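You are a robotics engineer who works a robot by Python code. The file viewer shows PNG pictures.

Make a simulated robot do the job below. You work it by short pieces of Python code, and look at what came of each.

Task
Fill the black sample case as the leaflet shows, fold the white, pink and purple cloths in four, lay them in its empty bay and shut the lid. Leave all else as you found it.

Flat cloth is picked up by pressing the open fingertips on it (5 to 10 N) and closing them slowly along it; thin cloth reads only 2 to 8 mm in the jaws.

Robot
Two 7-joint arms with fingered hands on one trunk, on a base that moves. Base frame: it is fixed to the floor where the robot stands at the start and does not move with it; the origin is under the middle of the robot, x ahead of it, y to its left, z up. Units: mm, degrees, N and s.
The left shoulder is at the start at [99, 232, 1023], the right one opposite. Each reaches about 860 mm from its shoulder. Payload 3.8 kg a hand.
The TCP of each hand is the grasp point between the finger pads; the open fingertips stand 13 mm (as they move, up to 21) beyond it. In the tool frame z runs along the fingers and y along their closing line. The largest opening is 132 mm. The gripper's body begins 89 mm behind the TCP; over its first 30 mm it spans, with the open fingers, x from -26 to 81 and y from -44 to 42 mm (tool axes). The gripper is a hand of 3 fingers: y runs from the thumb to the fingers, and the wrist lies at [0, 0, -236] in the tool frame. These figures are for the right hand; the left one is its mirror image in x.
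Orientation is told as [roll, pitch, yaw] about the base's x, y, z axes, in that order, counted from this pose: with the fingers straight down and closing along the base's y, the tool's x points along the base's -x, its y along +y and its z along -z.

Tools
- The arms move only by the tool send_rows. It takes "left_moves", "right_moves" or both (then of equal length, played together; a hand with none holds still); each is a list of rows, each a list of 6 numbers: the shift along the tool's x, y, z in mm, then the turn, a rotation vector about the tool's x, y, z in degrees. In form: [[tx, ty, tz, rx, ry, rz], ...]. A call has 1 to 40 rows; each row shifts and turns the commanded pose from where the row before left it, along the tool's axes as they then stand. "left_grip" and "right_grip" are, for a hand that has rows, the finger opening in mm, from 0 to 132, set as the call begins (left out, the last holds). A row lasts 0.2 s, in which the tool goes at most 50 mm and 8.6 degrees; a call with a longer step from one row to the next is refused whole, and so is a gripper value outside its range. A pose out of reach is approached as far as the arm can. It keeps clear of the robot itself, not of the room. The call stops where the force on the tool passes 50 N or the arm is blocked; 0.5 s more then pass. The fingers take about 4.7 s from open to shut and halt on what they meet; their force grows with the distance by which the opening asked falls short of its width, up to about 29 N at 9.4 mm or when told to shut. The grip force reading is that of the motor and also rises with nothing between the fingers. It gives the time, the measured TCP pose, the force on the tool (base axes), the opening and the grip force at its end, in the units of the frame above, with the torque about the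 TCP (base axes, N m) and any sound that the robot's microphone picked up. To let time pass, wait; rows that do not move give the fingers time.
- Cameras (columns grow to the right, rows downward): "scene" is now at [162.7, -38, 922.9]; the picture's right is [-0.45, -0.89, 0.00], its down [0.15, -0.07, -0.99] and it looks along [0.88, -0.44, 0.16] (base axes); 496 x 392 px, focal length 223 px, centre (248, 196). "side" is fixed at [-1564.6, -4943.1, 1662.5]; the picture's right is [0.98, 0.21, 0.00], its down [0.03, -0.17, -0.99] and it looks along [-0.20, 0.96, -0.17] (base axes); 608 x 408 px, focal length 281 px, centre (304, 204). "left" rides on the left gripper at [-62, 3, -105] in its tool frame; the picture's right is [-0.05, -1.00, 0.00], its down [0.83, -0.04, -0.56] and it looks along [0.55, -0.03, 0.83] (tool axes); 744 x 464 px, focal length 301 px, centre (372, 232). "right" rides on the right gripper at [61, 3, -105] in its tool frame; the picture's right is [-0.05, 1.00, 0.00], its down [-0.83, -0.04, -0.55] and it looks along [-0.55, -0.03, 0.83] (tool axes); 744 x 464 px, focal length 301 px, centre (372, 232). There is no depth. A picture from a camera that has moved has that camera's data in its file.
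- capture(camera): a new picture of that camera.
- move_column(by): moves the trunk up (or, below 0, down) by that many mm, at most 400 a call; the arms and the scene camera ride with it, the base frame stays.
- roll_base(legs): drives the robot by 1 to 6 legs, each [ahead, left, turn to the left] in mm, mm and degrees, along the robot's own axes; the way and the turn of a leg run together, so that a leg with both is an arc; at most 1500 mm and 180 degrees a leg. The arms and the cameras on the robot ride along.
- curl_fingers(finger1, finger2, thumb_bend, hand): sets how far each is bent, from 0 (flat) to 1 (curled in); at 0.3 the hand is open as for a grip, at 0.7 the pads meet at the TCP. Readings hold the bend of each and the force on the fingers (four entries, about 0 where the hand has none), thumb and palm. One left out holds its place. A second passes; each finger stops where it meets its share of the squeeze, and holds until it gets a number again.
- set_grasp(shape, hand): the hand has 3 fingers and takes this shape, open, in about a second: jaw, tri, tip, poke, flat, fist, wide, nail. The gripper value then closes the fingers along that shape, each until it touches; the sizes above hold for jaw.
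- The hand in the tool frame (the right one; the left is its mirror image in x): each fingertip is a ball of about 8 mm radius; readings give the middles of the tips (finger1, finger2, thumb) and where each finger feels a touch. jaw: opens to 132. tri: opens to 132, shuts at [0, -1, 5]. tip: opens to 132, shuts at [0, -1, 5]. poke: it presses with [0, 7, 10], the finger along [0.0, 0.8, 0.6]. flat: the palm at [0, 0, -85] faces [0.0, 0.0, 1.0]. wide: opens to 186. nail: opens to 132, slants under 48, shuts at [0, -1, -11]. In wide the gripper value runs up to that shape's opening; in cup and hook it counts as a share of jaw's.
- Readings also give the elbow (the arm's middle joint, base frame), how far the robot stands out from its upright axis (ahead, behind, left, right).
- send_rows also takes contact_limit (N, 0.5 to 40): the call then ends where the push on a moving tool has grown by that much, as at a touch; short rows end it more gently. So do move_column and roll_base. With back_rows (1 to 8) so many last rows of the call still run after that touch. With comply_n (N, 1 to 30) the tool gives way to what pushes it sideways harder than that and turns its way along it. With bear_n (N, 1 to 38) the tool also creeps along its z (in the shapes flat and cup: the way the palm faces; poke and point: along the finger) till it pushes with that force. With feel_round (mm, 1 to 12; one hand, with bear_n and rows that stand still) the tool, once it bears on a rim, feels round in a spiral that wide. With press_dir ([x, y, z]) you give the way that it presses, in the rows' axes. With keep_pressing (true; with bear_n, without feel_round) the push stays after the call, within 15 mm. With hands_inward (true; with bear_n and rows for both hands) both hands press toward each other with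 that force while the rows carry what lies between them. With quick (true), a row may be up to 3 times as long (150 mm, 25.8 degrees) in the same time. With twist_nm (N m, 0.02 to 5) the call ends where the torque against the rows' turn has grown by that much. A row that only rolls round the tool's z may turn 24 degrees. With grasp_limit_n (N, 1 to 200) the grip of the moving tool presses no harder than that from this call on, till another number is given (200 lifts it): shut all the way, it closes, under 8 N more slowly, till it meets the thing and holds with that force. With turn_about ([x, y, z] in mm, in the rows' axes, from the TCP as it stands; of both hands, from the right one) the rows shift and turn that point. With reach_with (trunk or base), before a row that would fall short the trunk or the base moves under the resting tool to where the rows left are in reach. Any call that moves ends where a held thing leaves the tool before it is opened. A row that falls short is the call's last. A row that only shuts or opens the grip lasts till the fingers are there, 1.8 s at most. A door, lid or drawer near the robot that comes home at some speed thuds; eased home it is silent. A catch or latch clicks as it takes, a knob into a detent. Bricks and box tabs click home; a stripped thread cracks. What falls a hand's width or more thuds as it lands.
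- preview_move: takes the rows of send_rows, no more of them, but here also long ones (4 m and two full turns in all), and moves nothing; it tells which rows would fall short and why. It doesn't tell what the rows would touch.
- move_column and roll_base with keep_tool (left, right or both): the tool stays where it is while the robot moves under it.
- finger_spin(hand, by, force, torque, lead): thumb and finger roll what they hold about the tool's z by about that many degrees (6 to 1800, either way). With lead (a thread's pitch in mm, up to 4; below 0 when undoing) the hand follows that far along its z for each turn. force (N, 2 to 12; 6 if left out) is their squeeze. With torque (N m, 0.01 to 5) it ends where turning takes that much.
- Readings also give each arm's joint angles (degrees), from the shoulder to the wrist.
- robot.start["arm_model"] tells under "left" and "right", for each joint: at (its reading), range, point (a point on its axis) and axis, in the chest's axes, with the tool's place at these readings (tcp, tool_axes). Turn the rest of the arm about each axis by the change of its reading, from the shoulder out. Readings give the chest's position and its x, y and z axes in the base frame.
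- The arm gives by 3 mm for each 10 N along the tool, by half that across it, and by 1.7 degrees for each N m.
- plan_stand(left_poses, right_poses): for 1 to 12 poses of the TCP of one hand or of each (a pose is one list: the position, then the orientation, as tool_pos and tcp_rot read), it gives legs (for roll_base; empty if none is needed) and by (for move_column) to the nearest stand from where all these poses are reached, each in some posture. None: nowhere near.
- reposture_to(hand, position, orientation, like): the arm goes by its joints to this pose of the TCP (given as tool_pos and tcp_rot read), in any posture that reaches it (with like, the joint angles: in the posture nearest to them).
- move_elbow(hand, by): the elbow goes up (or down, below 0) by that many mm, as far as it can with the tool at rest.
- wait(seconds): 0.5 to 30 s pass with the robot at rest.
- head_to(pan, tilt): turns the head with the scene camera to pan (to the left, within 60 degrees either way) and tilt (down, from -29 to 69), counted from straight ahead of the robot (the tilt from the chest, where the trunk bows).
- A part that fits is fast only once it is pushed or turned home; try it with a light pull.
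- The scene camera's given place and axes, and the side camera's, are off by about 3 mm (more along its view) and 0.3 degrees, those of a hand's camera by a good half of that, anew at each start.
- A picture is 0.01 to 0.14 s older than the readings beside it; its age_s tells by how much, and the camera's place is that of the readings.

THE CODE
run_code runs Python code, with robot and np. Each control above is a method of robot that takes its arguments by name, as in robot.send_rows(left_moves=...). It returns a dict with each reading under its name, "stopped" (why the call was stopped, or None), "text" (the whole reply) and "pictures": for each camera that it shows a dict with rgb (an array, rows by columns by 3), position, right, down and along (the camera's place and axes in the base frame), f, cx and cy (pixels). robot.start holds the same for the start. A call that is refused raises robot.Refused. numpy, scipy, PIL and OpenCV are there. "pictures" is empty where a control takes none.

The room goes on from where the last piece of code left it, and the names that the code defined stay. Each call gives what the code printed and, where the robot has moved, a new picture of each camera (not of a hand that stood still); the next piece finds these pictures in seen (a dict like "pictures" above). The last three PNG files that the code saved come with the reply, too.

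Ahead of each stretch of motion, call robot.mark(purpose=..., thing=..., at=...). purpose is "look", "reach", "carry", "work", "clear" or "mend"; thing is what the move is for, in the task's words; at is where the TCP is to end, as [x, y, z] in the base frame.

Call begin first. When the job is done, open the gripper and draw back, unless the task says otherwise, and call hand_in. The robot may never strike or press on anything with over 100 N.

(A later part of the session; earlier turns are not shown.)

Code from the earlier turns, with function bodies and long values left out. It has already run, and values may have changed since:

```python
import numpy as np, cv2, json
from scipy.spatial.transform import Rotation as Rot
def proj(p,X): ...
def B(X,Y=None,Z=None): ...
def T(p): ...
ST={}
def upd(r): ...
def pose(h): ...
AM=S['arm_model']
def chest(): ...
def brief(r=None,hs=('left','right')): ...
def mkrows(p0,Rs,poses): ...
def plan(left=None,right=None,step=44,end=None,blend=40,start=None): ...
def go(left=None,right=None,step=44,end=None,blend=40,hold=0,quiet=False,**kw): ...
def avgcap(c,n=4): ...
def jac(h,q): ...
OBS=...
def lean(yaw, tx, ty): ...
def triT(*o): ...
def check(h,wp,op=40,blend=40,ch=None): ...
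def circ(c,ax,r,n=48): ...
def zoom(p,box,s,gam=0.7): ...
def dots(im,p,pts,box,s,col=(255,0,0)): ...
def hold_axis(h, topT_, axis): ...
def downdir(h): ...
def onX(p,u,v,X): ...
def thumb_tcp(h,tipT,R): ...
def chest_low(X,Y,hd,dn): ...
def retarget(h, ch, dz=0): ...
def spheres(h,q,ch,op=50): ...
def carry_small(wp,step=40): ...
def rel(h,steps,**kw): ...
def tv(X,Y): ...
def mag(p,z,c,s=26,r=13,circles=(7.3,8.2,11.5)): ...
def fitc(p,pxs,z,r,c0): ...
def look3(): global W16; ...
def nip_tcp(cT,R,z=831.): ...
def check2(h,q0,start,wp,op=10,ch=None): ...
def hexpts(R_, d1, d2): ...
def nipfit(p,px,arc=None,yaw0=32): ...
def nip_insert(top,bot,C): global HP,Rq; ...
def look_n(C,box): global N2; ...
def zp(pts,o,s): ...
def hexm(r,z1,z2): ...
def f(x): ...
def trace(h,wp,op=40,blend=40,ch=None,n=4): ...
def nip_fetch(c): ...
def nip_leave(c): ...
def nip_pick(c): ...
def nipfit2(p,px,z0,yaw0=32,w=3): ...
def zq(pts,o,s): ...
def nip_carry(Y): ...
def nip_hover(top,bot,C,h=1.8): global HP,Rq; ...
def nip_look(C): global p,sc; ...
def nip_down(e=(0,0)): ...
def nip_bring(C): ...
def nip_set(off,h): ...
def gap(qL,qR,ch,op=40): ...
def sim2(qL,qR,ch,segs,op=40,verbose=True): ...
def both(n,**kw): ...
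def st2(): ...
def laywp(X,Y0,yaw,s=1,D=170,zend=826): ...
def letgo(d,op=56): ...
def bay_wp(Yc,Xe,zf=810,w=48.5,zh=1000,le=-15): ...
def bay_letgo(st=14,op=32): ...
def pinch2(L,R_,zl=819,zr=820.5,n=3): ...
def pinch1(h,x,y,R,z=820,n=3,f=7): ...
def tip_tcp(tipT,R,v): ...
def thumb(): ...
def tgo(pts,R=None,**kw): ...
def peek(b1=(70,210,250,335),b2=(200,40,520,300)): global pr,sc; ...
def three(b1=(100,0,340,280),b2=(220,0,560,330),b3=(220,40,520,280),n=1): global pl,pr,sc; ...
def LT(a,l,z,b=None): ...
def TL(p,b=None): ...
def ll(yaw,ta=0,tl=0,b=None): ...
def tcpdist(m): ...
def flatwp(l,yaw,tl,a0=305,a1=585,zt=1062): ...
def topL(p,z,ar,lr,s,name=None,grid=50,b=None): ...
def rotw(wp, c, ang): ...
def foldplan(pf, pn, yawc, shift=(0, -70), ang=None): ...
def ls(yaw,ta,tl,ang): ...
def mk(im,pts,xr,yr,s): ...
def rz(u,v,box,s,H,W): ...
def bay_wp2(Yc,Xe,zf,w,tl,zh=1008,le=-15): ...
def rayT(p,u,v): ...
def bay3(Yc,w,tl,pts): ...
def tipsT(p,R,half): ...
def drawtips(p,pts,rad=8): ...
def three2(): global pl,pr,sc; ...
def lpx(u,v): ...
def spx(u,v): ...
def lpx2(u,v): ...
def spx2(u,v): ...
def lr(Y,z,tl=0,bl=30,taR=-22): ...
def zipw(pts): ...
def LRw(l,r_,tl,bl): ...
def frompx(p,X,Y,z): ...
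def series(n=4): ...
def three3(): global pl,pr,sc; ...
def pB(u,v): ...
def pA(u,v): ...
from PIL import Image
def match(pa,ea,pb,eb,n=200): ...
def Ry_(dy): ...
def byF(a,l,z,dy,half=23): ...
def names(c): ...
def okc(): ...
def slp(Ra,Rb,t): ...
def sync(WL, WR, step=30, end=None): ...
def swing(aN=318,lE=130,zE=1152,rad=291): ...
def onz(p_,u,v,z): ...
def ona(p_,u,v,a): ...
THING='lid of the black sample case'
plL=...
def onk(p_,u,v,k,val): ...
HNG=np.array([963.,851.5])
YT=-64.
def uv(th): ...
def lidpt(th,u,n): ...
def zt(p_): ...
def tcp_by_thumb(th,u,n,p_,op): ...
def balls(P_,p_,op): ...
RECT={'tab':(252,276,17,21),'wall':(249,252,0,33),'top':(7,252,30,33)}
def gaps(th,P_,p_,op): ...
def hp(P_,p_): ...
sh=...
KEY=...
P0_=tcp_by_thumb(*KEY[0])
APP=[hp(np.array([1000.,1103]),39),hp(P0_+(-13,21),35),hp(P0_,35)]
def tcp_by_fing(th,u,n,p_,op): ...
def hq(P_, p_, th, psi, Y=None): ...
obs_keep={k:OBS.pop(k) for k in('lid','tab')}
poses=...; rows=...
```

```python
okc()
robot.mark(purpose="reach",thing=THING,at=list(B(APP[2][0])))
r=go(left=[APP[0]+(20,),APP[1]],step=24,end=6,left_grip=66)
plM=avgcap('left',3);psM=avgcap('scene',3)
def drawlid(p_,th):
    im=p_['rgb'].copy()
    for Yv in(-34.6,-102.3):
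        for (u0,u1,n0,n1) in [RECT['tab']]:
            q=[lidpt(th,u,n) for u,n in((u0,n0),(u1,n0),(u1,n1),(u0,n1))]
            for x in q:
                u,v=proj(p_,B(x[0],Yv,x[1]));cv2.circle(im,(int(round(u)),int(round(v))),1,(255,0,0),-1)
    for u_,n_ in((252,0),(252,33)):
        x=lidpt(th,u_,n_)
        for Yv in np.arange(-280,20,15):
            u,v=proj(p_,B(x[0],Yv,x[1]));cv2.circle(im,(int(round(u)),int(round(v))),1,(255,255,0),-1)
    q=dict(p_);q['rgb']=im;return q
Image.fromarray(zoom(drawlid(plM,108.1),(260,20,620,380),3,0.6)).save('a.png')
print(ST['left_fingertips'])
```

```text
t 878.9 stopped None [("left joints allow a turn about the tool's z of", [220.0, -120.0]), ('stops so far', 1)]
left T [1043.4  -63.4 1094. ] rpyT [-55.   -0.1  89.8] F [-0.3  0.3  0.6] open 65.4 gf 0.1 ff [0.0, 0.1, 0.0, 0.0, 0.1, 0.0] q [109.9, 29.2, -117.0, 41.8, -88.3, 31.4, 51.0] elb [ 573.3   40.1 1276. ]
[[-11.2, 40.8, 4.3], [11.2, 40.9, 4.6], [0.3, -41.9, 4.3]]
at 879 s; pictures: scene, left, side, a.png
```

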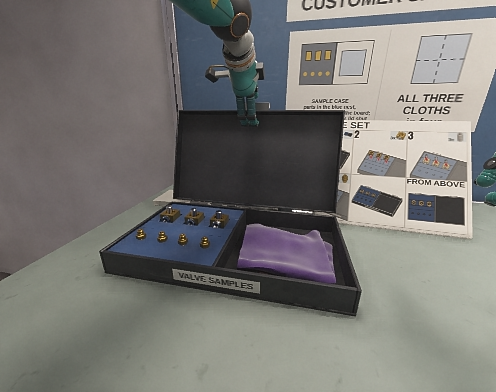

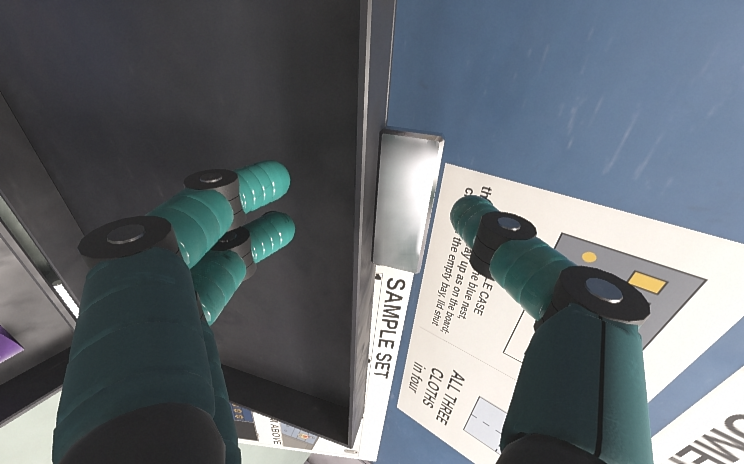

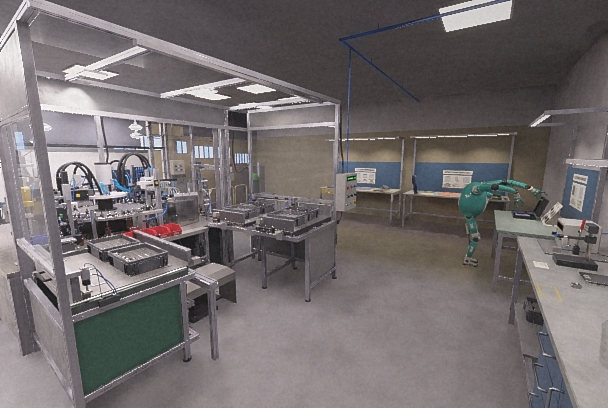

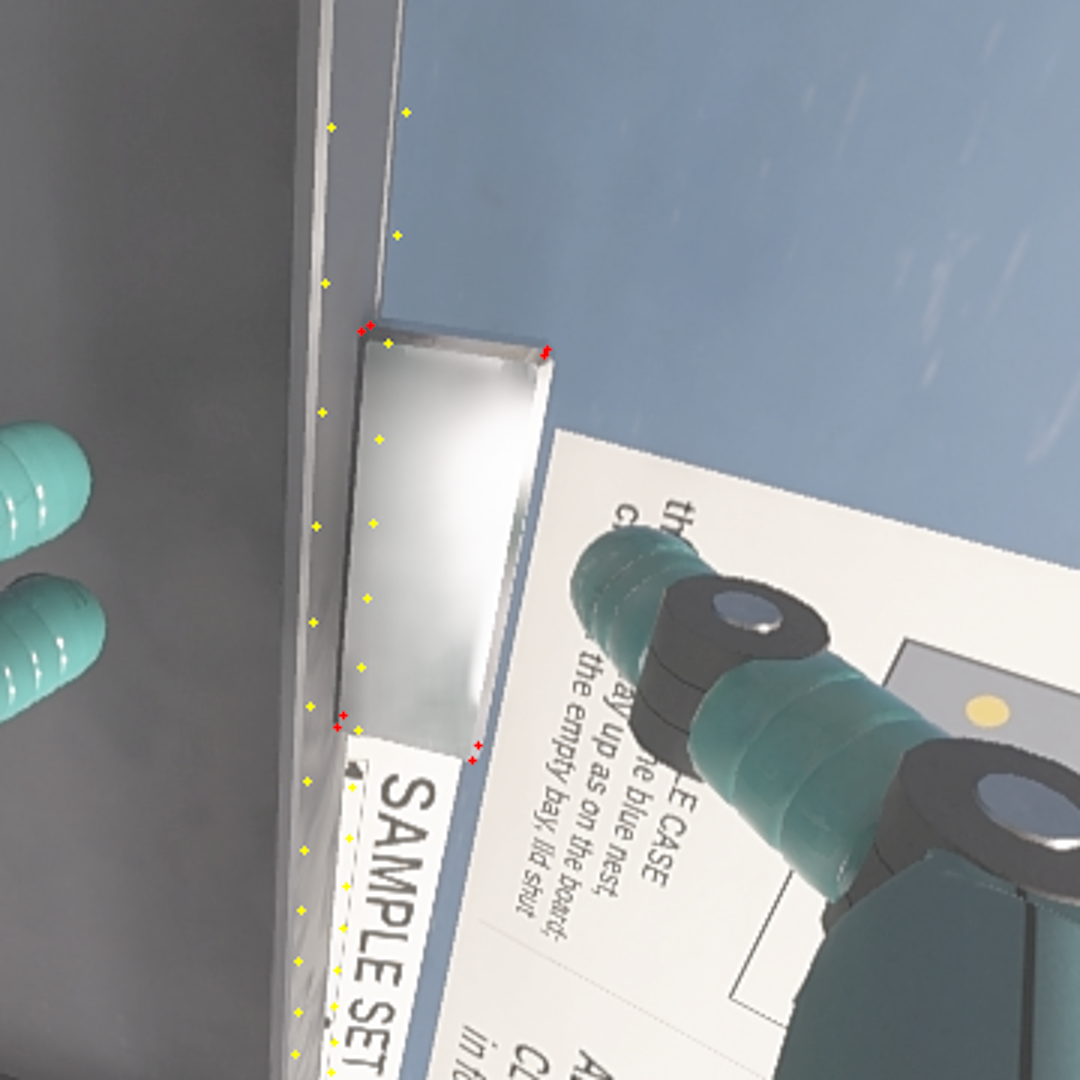

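```python
okc()
for a_,b_ in[((564,90),(442.5,140.5)),((526,194),(416,273)),((522,86),(381.5,134.5)),((492,187),(373,263)),((438,352),(352,446))]:
    Xq,eq=triT((plL,*a_),(plM,*b_));a,b=uv(108.1);q=np.array([Xq[0],Xq[2]])-HNG;print(Xq,eq,'u,n',round(q@a,1),round(q@b,1))
robot.mark(purpose="reach",thing=THING,at=list(B(APP[2][0])))
r=go(left=[APP[2]],step=7,contact_limit=6)
plN=avgcap('left',3)
Image.fromarray(zoom(drawlid(plN,108.1),(260,20,620,380),3,0.6)).save('a.png')
```

```text
[1065.9  -35.4 1108.5] [0.4, 0.4] u,n 276.2 17.9
[1064.1 -101.9 1108.4] [0.3, 0.3] u,n 275.6 16.2
[1055.3  -35.3 1087.8] [0.1, 0.1] u,n 253.3 14.3
[1058.8 -103.6 1085.7] [0.2, 0.2] u,n 252.4 18.3
[1041.5 -285.4 1087.5] [0.2, 0.2] u,n 248.7 1.3
t 880.5 stopped None [('left_touch', [None, None, [-0.1, -37.6, -3.7]]), ("left joints allow a turn about the tool's z of", [210.0, -130.0]), ('stops so far', 1)]
left T [1056.   -65.3 1073.8] rpyT [-55.1   0.2  90.1] F [1.6 0.2 2.1] open 67.3 gf 0.1 ff [0.1, 0.0, 0.1, 0.0, 2.8, 0.0] q [105.4, 24.8, -114.0, 32.2, -85.4, 31.2, 44.3] elb [ 578.9   22.8 1245. ]
at 880 s; pictures: scene, left, side, a.png
```

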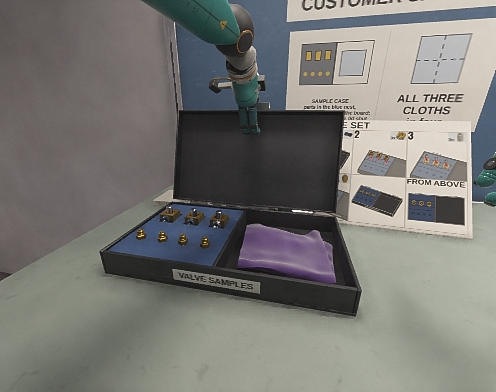

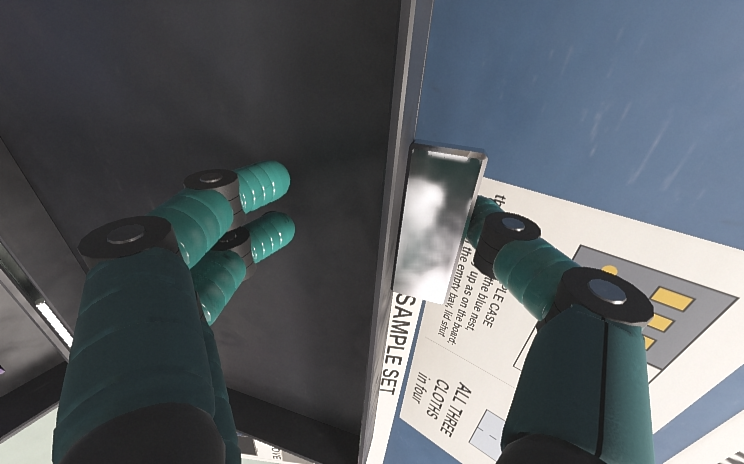

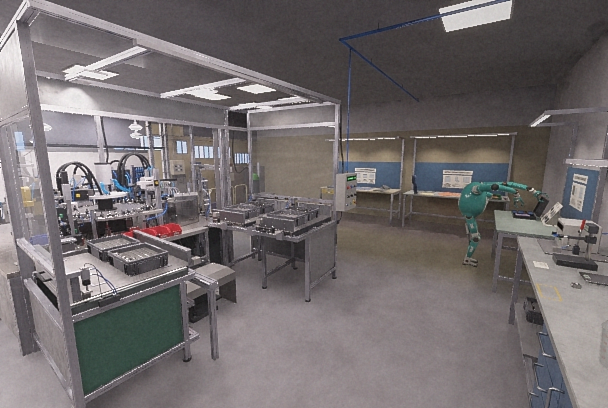

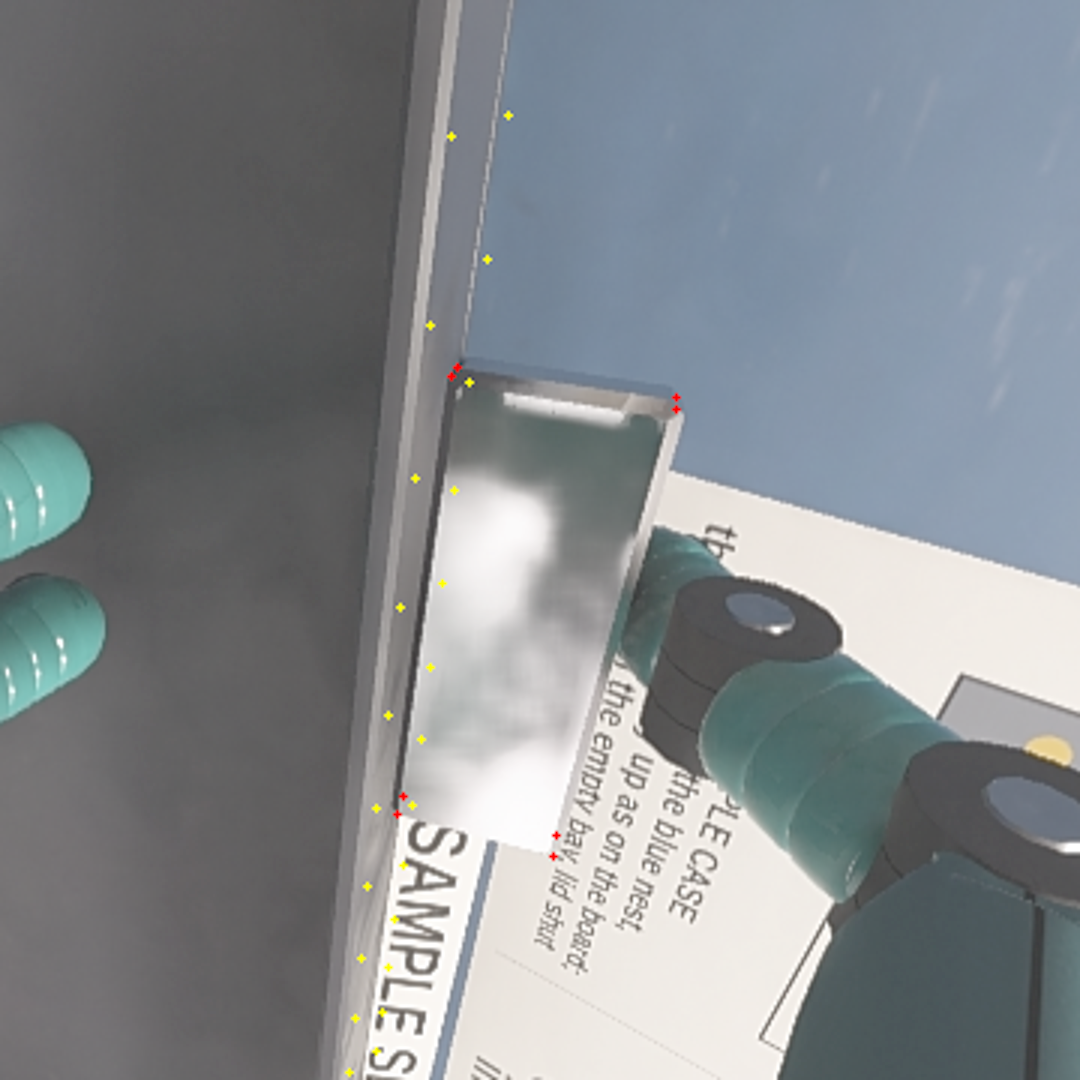

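```python
okc()
RECT['tab']=(252,276,16,23.5)
K1=[(104,278,35.5,41,66),(99,276,34,48,66),(94,274,33,55,66),(89,272.5,32.5,62,66)]
W1=[hp(tcp_by_thumb(*k),k[3])+(10,) for k in K1]
for k in K1: print(k,gaps(k[0],tcp_by_thumb(*k),k[3],k[4]))
m_=plan(left=W1,step=10);pv=robot.preview_move(**m_)['text'];print(pv[:100])
if pv.startswith('every row'):
    robot.mark(purpose="work",thing=THING,at=list(B(W1[-1][0])))
    r=go(left=W1,step=10,contact_limit=10)
    plN=avgcap('left',3)
    Image.fromarray(zoom(drawlid(plN,89),(200,20,620,380),2.6,0.6)).save('a.png')
```

```text
(104, 278, 35.5, 41, 66) {'t-tab': np.float64(2.5), 't-wall': np.float64(18.1), 't-top': np.float64(18.1), 'f-tab': np.float64(42.9), 'f-wall': np.float64(36.9), 'f-top': np.float64(23.1)}
(99, 276, 34, 48, 66) {'t-tab': np.float64(1.2), 't-wall': np.float64(16.0), 't-top': np.float64(16.0), 'f-tab': np.float64(44.5), 'f-wall': np.float64(33.5), 'f-top': np.float64(39.1)}
(94, 274, 33, 55, 66) {'t-tab': np.float64(0.5), 't-wall': np.float64(14.0), 't-top': np.float64(14.0), 'f-tab': np.float64(47.7), 'f-wall': np.float64(33.2), 'f-top': np.float64(52.5)}
(89, 272.5, 32.5, 62, 66) {'t-tab': np.float64(0.6), 't-wall': np.float64(12.5), 't-top': np.float64(12.5), 'f-tab': np.float64(51.3), 'f-wall': np.float64(35.2), 'f-top': np.float64(62.6)}
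every row is in reach
left fingertips at the last pose, as now bent (base frame): [[838.0, -380.0, 1
t 885.4 stopped None [('left_touch', [None, None, [0.3, -36.8, -4.4]]), ("left joints allow a turn about the tool's z of", [200.0, -150.0]), ('stops so far', 1)]
left T [ 952.4  -63.5 1108.2] rpyT [-28.2   0.2  90.1] F [1.  0.4 0.3] open 66.3 gf 0.1 ff [0.0, 0.0, 0.1, 0.0, 1.1, 0.0] q [113.9, 32.8, -105.2, 41.2, -69.5, 63.6, 30.4] elb [ 563.4   49.1 1308. ]
at 885 s; pictures: scene, left, side, a.png
```

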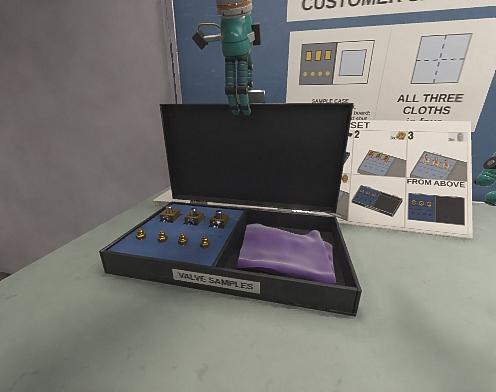

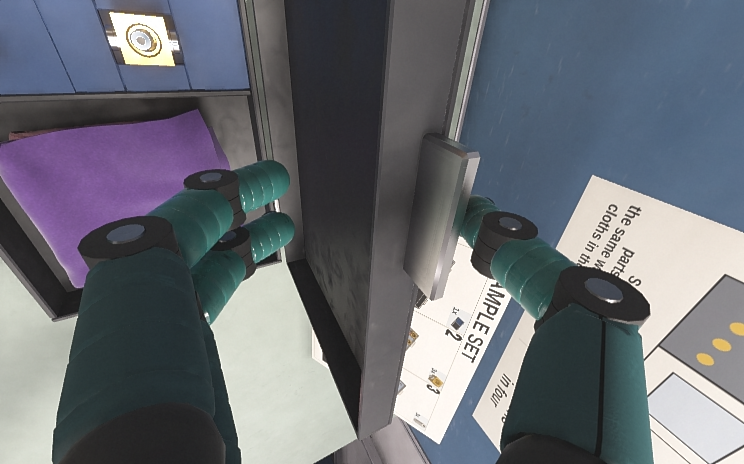

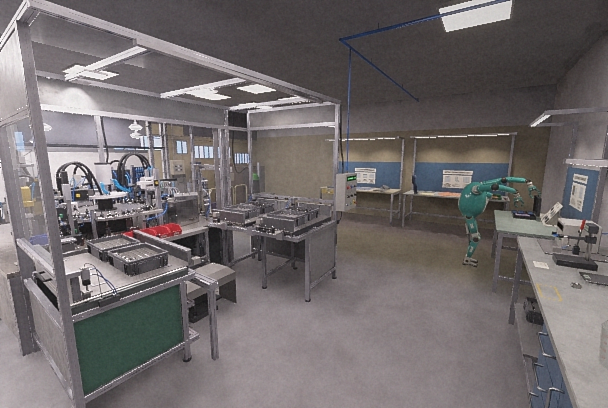

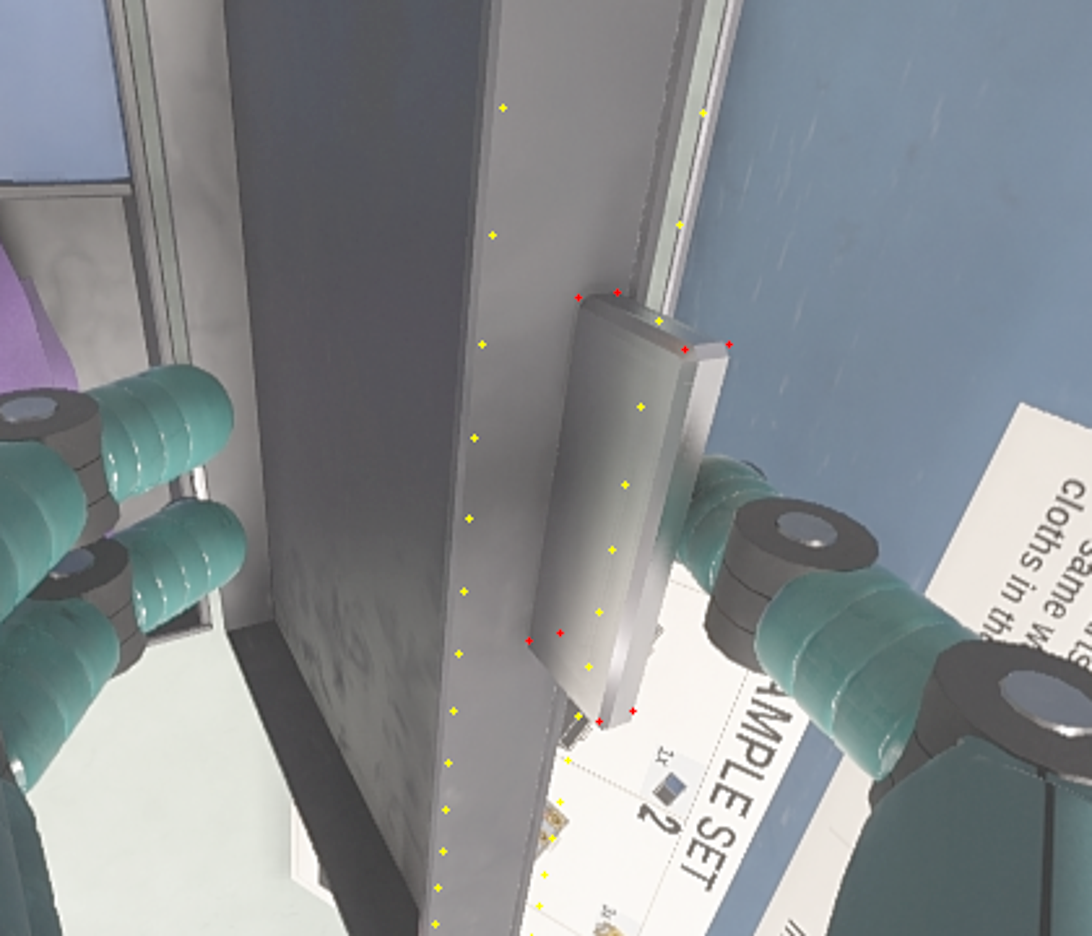

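```python
okc()
RECT['wall']=(249,252,-2,30);RECT['top']=(7,252,27,30)
NR=10;seq=[]
for i in range(1,NR+1):
    t=i/NR;th=89-11*t;p_=62+9*min(1,t*1.15);op=66-52*t
    seq.append((th,272.5-0.5*t,32.5,p_,op))
for k in seq:
    P_=tcp_by_thumb(*k);w_=P_-236*zt(k[3])[0]
    print(np.round(k,1),round(np.linalg.norm([w_[0]-sh[0],YT-sh[1],w_[1]-sh[2]])),[(o2,float(gaps(k[0]-np.degrees((k[4]-o2)/2/276),P_,k[3],o2)['f-wall'])) for o2 in(round(k[4]),max(14,round(k[4]-10)))])
W2=[hp(tcp_by_thumb(*k),k[3]) for k in seq]
rows=mkrows(*pose('left'),[(B(w[0]),w[1]) for w in W2])
pv=robot.preview_move(left_moves=rows)['text'];print(pv[:200])
```

```text
[ 87.9 272.4  32.5  63.   60.8] 604 [(61, 28.8), (51, 19.5)]
[ 86.8 272.4  32.5  64.1  55.6] 605 [(56, 24.4), (46, 15.1)]
[ 85.7 272.4  32.5  65.1  50.4] 607 [(50, 19.4), (40, 10.2)]
[ 84.6 272.3  32.5  66.1  45.2] 608 [(45, 15.5), (35, 6.3)]
[ 83.5 272.2  32.5  67.2  40. ] 610 [(40, 11.7), (30, 3.2)]
[ 82.4 272.2  32.5  68.2  34.8] 611 [(35, 8.6), (25, 1.8)]
[ 81.3 272.2  32.5  69.2  29.6] 613 [(30, 6.3), (20, 2.7)]
[ 80.2 272.1  32.5  70.3  24.4] 615 [(24, 5.2), (14, 5.0)]
[ 79.1 272.   32.5  71.   19.2] 615 [(19, 6.1), (14, 6.4)]
[ 78.  272.   32.5  71.   14. ] 612 [(14, 7.3), (14, 7.3)]
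every row is in reach
left fingertips at the last pose, as now bent (base frame): [[807.0, -368.0, 1106.0], [798.0, -391.0, 1106.0], [876.0, -408.0, 1133.0]]
at 885 s; pictures: scene, side
```

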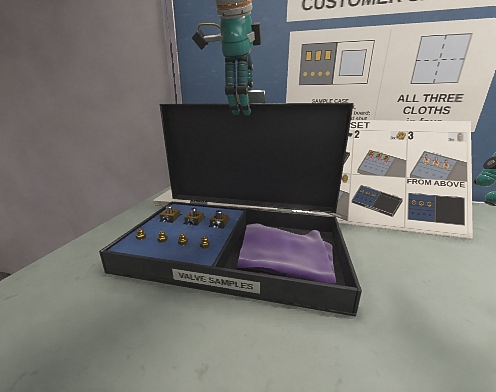

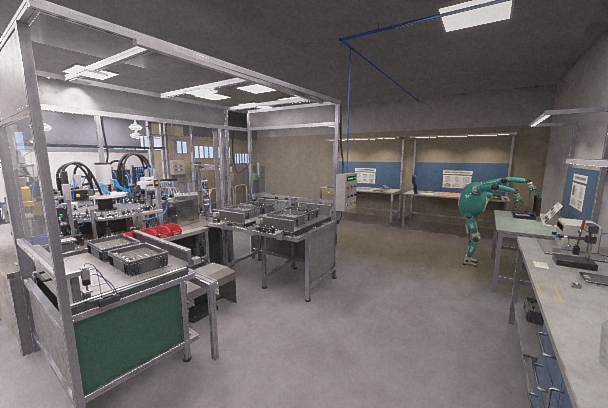

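```python
okc()
robot.mark(purpose="work",thing=THING,at=list(B(W2[-1][0])))
r=upd(robot.send_rows(left_moves=rows,left_grip=14));brief(r,['left'])
plN=avgcap('left',3)
Image.fromarray(zoom(drawlid(plN,78),(200,20,620,380),2.6,0.6)).save('a.png')
print(ST['left_fingertips'])
```

```text
t 887.9 stopped None [('left_touch', [[-12.1, -2.6, 4.6], [11.1, -1.9, 4.4], [0.0, -10.9, 1.6]]), ("left joints allow a turn about the tool's z of", [190.0, -150.0]), ('stops so far', 1)]
left T [ 922.3  -64.3 1122.5] rpyT [-18.6  -0.3  89.7] F [-0.   0.1 -2.8] open 13.9 gf 5.5 ff [1.2, 1.1, 0.0, 0.1, 1.9, 0.1] q [114.5, 28.9, -102.7, 30.9, -64.7, 77.5, 22.9] elb [ 564.7   26.1 1307.1]
[[-12.5, 3.9, 3.1], [11.7, 4.0, 2.8], [-0.3, -18.2, 1.4]]
at 888 s; pictures: scene, left, side, a.png
```

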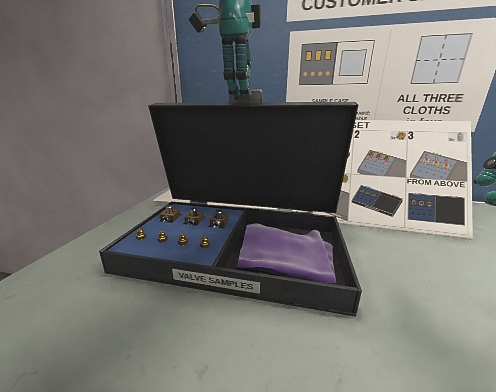

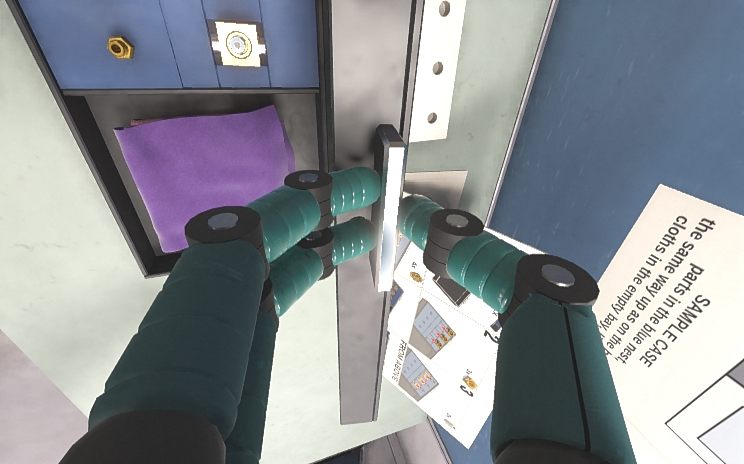

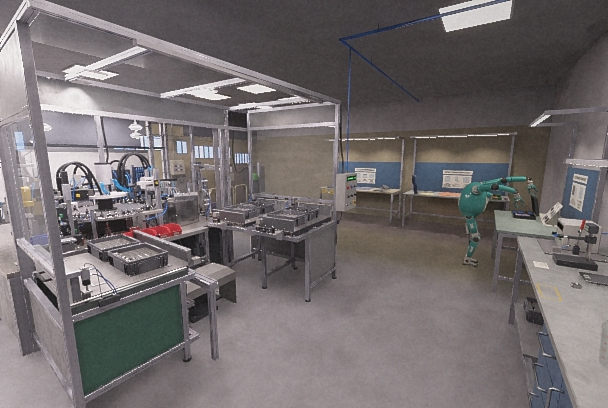

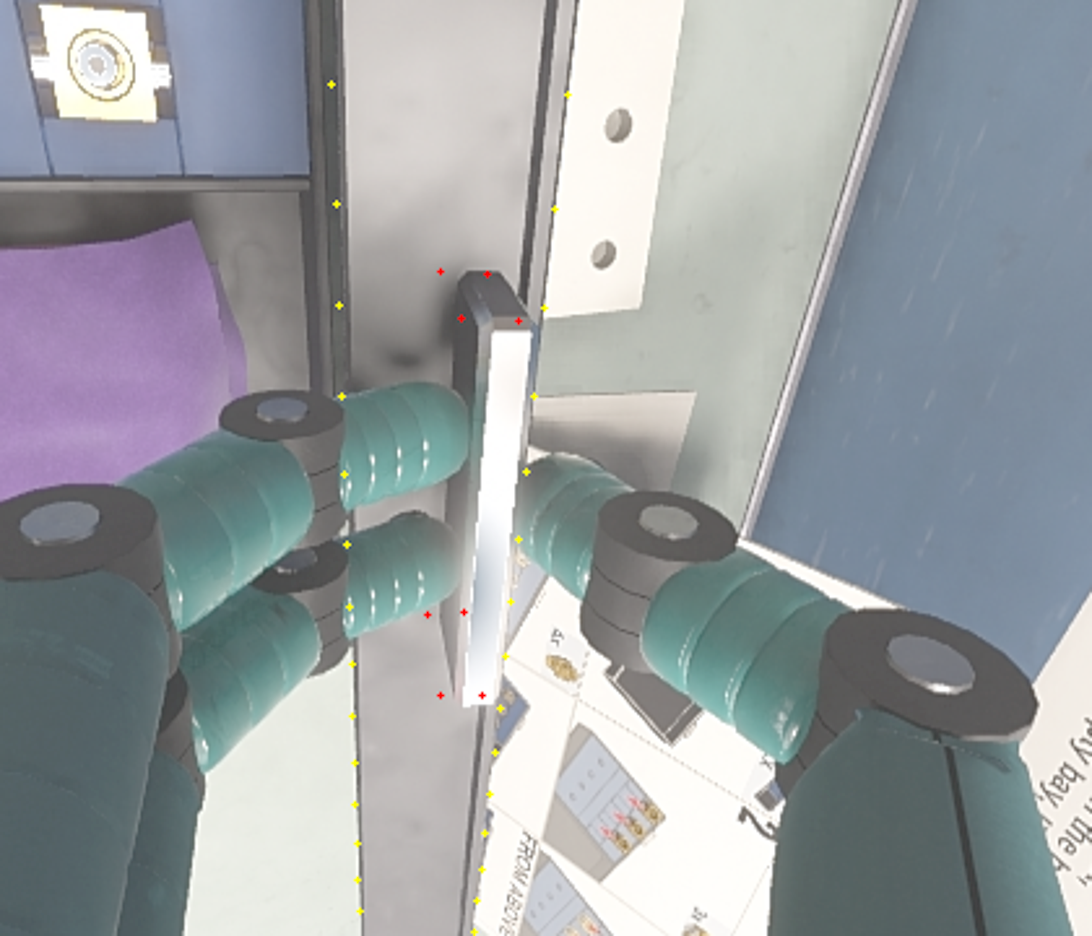

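```python
okc()
OPC=24
def arc(th,pe=32,psi=-8,u=None):
    p_=pe+(71-pe)*max(th,0)/76;uu=(267+2*max(th,0)/76) if u is None else u
    P_=tcp_by_fing(th,uu,8,p_,OPC);return hq(P_,p_,th,psi*(1-max(th,0)/76)),P_,p_
for th in(72,60,45,30,12,5,0): w,P_,p_=arc(th);print(th,P_.round(),round(p_),{k:float(v) for k,v in gaps(th,P_,p_,OPC).items()})
W3=[arc(th)[0]+(12,) for th in np.arange(71,11,-5.9)]
full=W3+[arc(th)[0] for th in(8,4,0,-1)]
rows=mkrows(*pose('left'),[(B(w[0]),w[1]) for w in full]);pv=robot.preview_move(left_moves=rows)['text'];print(pv[:200])
if pv.startswith('every row'):
    robot.mark(purpose="work",thing=THING,at=list(B(arc(0)[0][0])))
    r=go(left=W3,step=16,end=6,left_grip=OPC)
    print(ST['left_fingertips'])
    plN=avgcap('left',3);prN=avgcap('right',3);psN=avgcap('scene',3)
    Image.fromarray(zoom(drawlid(plN,12),(200,20,620,380),2.6,0.6)).save('a.png')
    Image.fromarray(zoom(psN,(80,130,400,340),3.4,0.5)).save('b.png')
```

```text
72 [ 904. 1122.] 69 {'t-tab': 16.9, 't-wall': 19.2, 't-top': 19.2, 'f-tab': -0.0, 'f-wall': 8.9, 'f-top': 17.4}
60 [ 851. 1102.] 63 {'t-tab': 17.0, 't-wall': 16.2, 't-top': 16.2, 'f-tab': -0.0, 'f-wall': 8.6, 'f-top': 17.2}
45 [ 793. 1062.] 55 {'t-tab': 16.5, 't-wall': 12.7, 't-top': 12.7, 'f-tab': -0.0, 'f-wall': 8.2, 'f-top': 17.0}
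30 [ 746. 1010.] 47 {'t-tab': 15.4, 't-wall': 9.6, 't-top': 9.6, 'f-tab': 0.0, 'f-wall': 7.8, 'f-top': 16.7}
12 [712. 934.] 38 {'t-tab': 13.4, 't-wall': 6.8, 't-top': 6.8, 'f-tab': 0.0, 'f-wall': 7.3, 'f-top': 16.4}
5 [705. 902.] 35 {'t-tab': 12.6, 't-wall': 5.8, 't-top': 5.7, 'f-tab': -0.2, 'f-wall': 7.1, 'f-top': 16.3}
0 [702. 879.] 32 {'t-tab': 12.2, 't-wall': 5.1, 't-top': 4.9, 'f-tab': -0.5, 'f-wall': 7.0, 'f-top': 16.2}
every row is in reach
left fingertips at the last pose, as now bent (base frame): [[634.0, -303.0, 871.0], [629.0, -326.0, 871.0], [642.0, -317.0, 890.0]]
t 892.5 stopped None [('left_touch', [[-11.6, 13.6, 1.6], [11.7, 13.0, 3.5], None]), ("left joints allow a turn about the tool's z of", [330.0, -80.0]), ('stops so far', 1)]
left T [712.7 -65.3 933.1] rpyT [-52.1  -1.3  96.7] F [-0.7  0.4 -1.3] open 23.6 gf 0.0 ff [0.7, 0.9, 0.0, 0.0, 0.0, 0.1] q [112.3, 41.6, -125.2, 128.6, -149.3, 76.5, 139.2] elb [ 556.6  105.4 1302.1]
[[-12.1, 18.4, 5.4], [12.3, 19.8, 5.6], [0.7, -19.6, 4.5]]
at 892 s; pictures: scene, left, side, a.png, b.png
```

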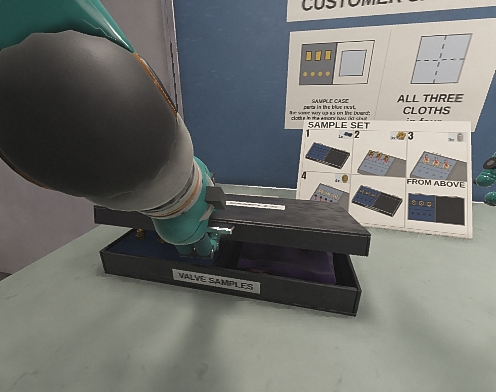

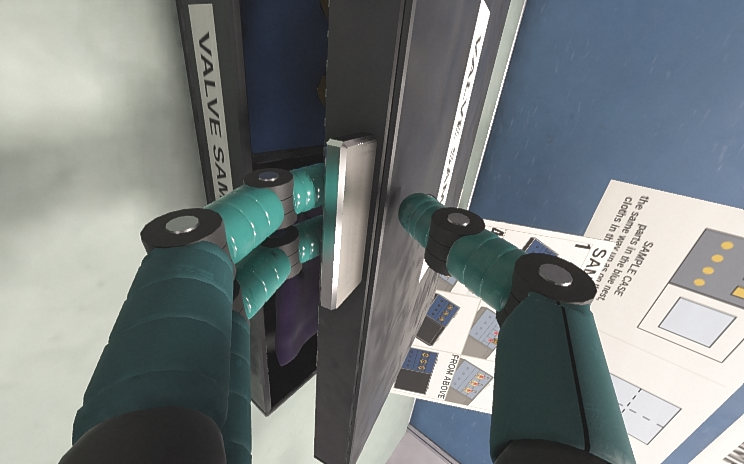

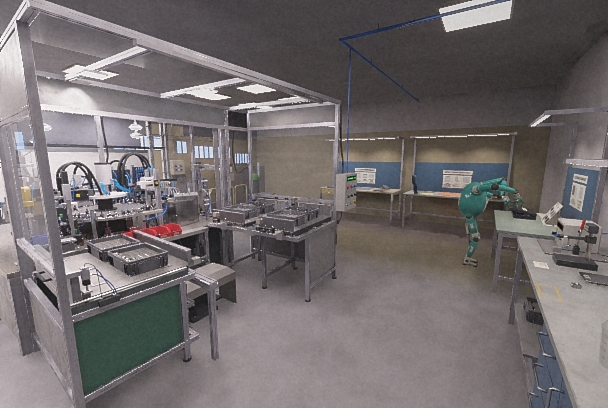

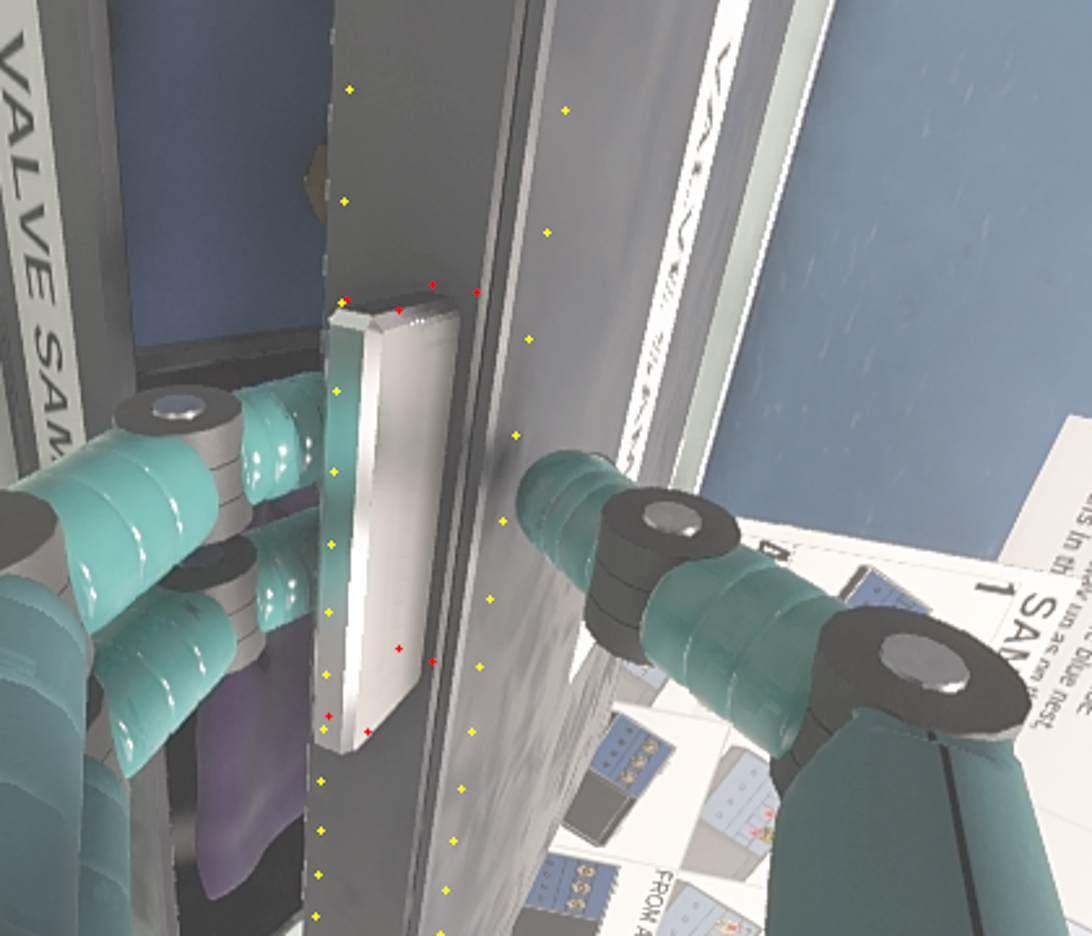

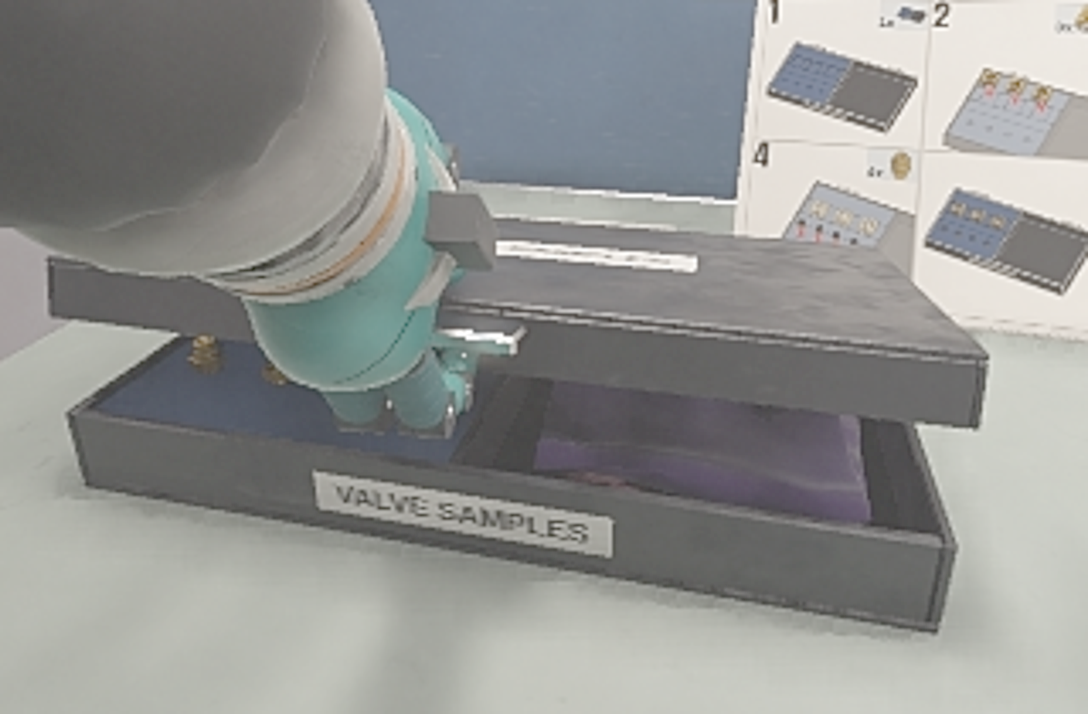

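```python
okc()
W4=[arc(th,u=269)[0]+(5,) for th in(8,4,1,-1.2)]
r=go(left=W4,step=6,end=2,contact_limit=6)
print(r['text'][-900:])
plN=avgcap('left',3);prN=avgcap('right',3);psN=avgcap('scene',3)
Image.fromarray(zoom(drawlid(plN,0),(200,20,620,440),2.4,0.6)).save('a.png')
Image.fromarray(zoom(psN,(80,130,400,340),3.4,0.5)).save('b.png')
Image.fromarray(zoom(prN,(220,100,520,330),3.6,0.45)).save('c.png')
```

```text
t 895.6 stopped None [('left_touch', [None, None, [-0.3, -14.8, 8.0]]), ("left joints allow a turn about the tool's z of", [340.0, -30.0]), ('heard', 'thud'), ('stops so far', 1)]
left T [699.9 -64.5 874.6] rpyT [-57.9   0.3  98. ] F [-0.3 -0.1  3. ] open 23.9 gf 0.0 ff [0.0, 0.0, 0.0, 0.1, 2.6, 0.1] q [102.0, 33.6, -128.8, 125.0, -160.4, 87.6, 149.2] elb [ 576.4   82.  1232.1]
, 149.2]
left_elbow: [567.0, -132.0, 1232.1]
right_tool_pos: [544.3, -672.7, 999.4]
right_tcp_rot: [-18.3, -24.9, 69.2]
right_ft_force: [-0.5, -1.2, -1.0]
right_wrist_torque: [0.19, -0.15, 0.05]
right_opening: 31.3
right_gripper_force: 0.1
right_shape: jaw
right_bend: [0.61, 0.61, 0.6]
right_finger forces: [0.0, 0.1, 0.1, 0.0, 0.1, 0.1]
right_fingertips: [[12.6, 22.4, 4.2], [-11.9, 23.0, 5.4], [-0.1, -23.6, 4.5]]
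right_joint angles: [90.8, 79.6, -86.6, 104.5, -73.6, 47.4, 43.0]
right_elbow: [159.8, -814.0, 1263.1]
left joints allow a turn about the tool's z of: [340.0, -30.0]
trunk travel left (down, up): [-483.0, -1.0]
robot x, y, heading: [143.5, -278.5, -21.2]
stands out: [570.0, 280.0, 360.0, 570.0]
chest position: [126.6, -270.4, 1184.2]
chest axes: [[0.9266, -0.3581, -0.1149], [0.3605, 0.9328, 0.0], [0.1071, -0.0414, 0.9934]]
head pan, tilt: [12.0, 20.1]
heard: thud
stops so far: 1
at 896 s; pictures: scene, left, side, a.png, b.png, c.png
```

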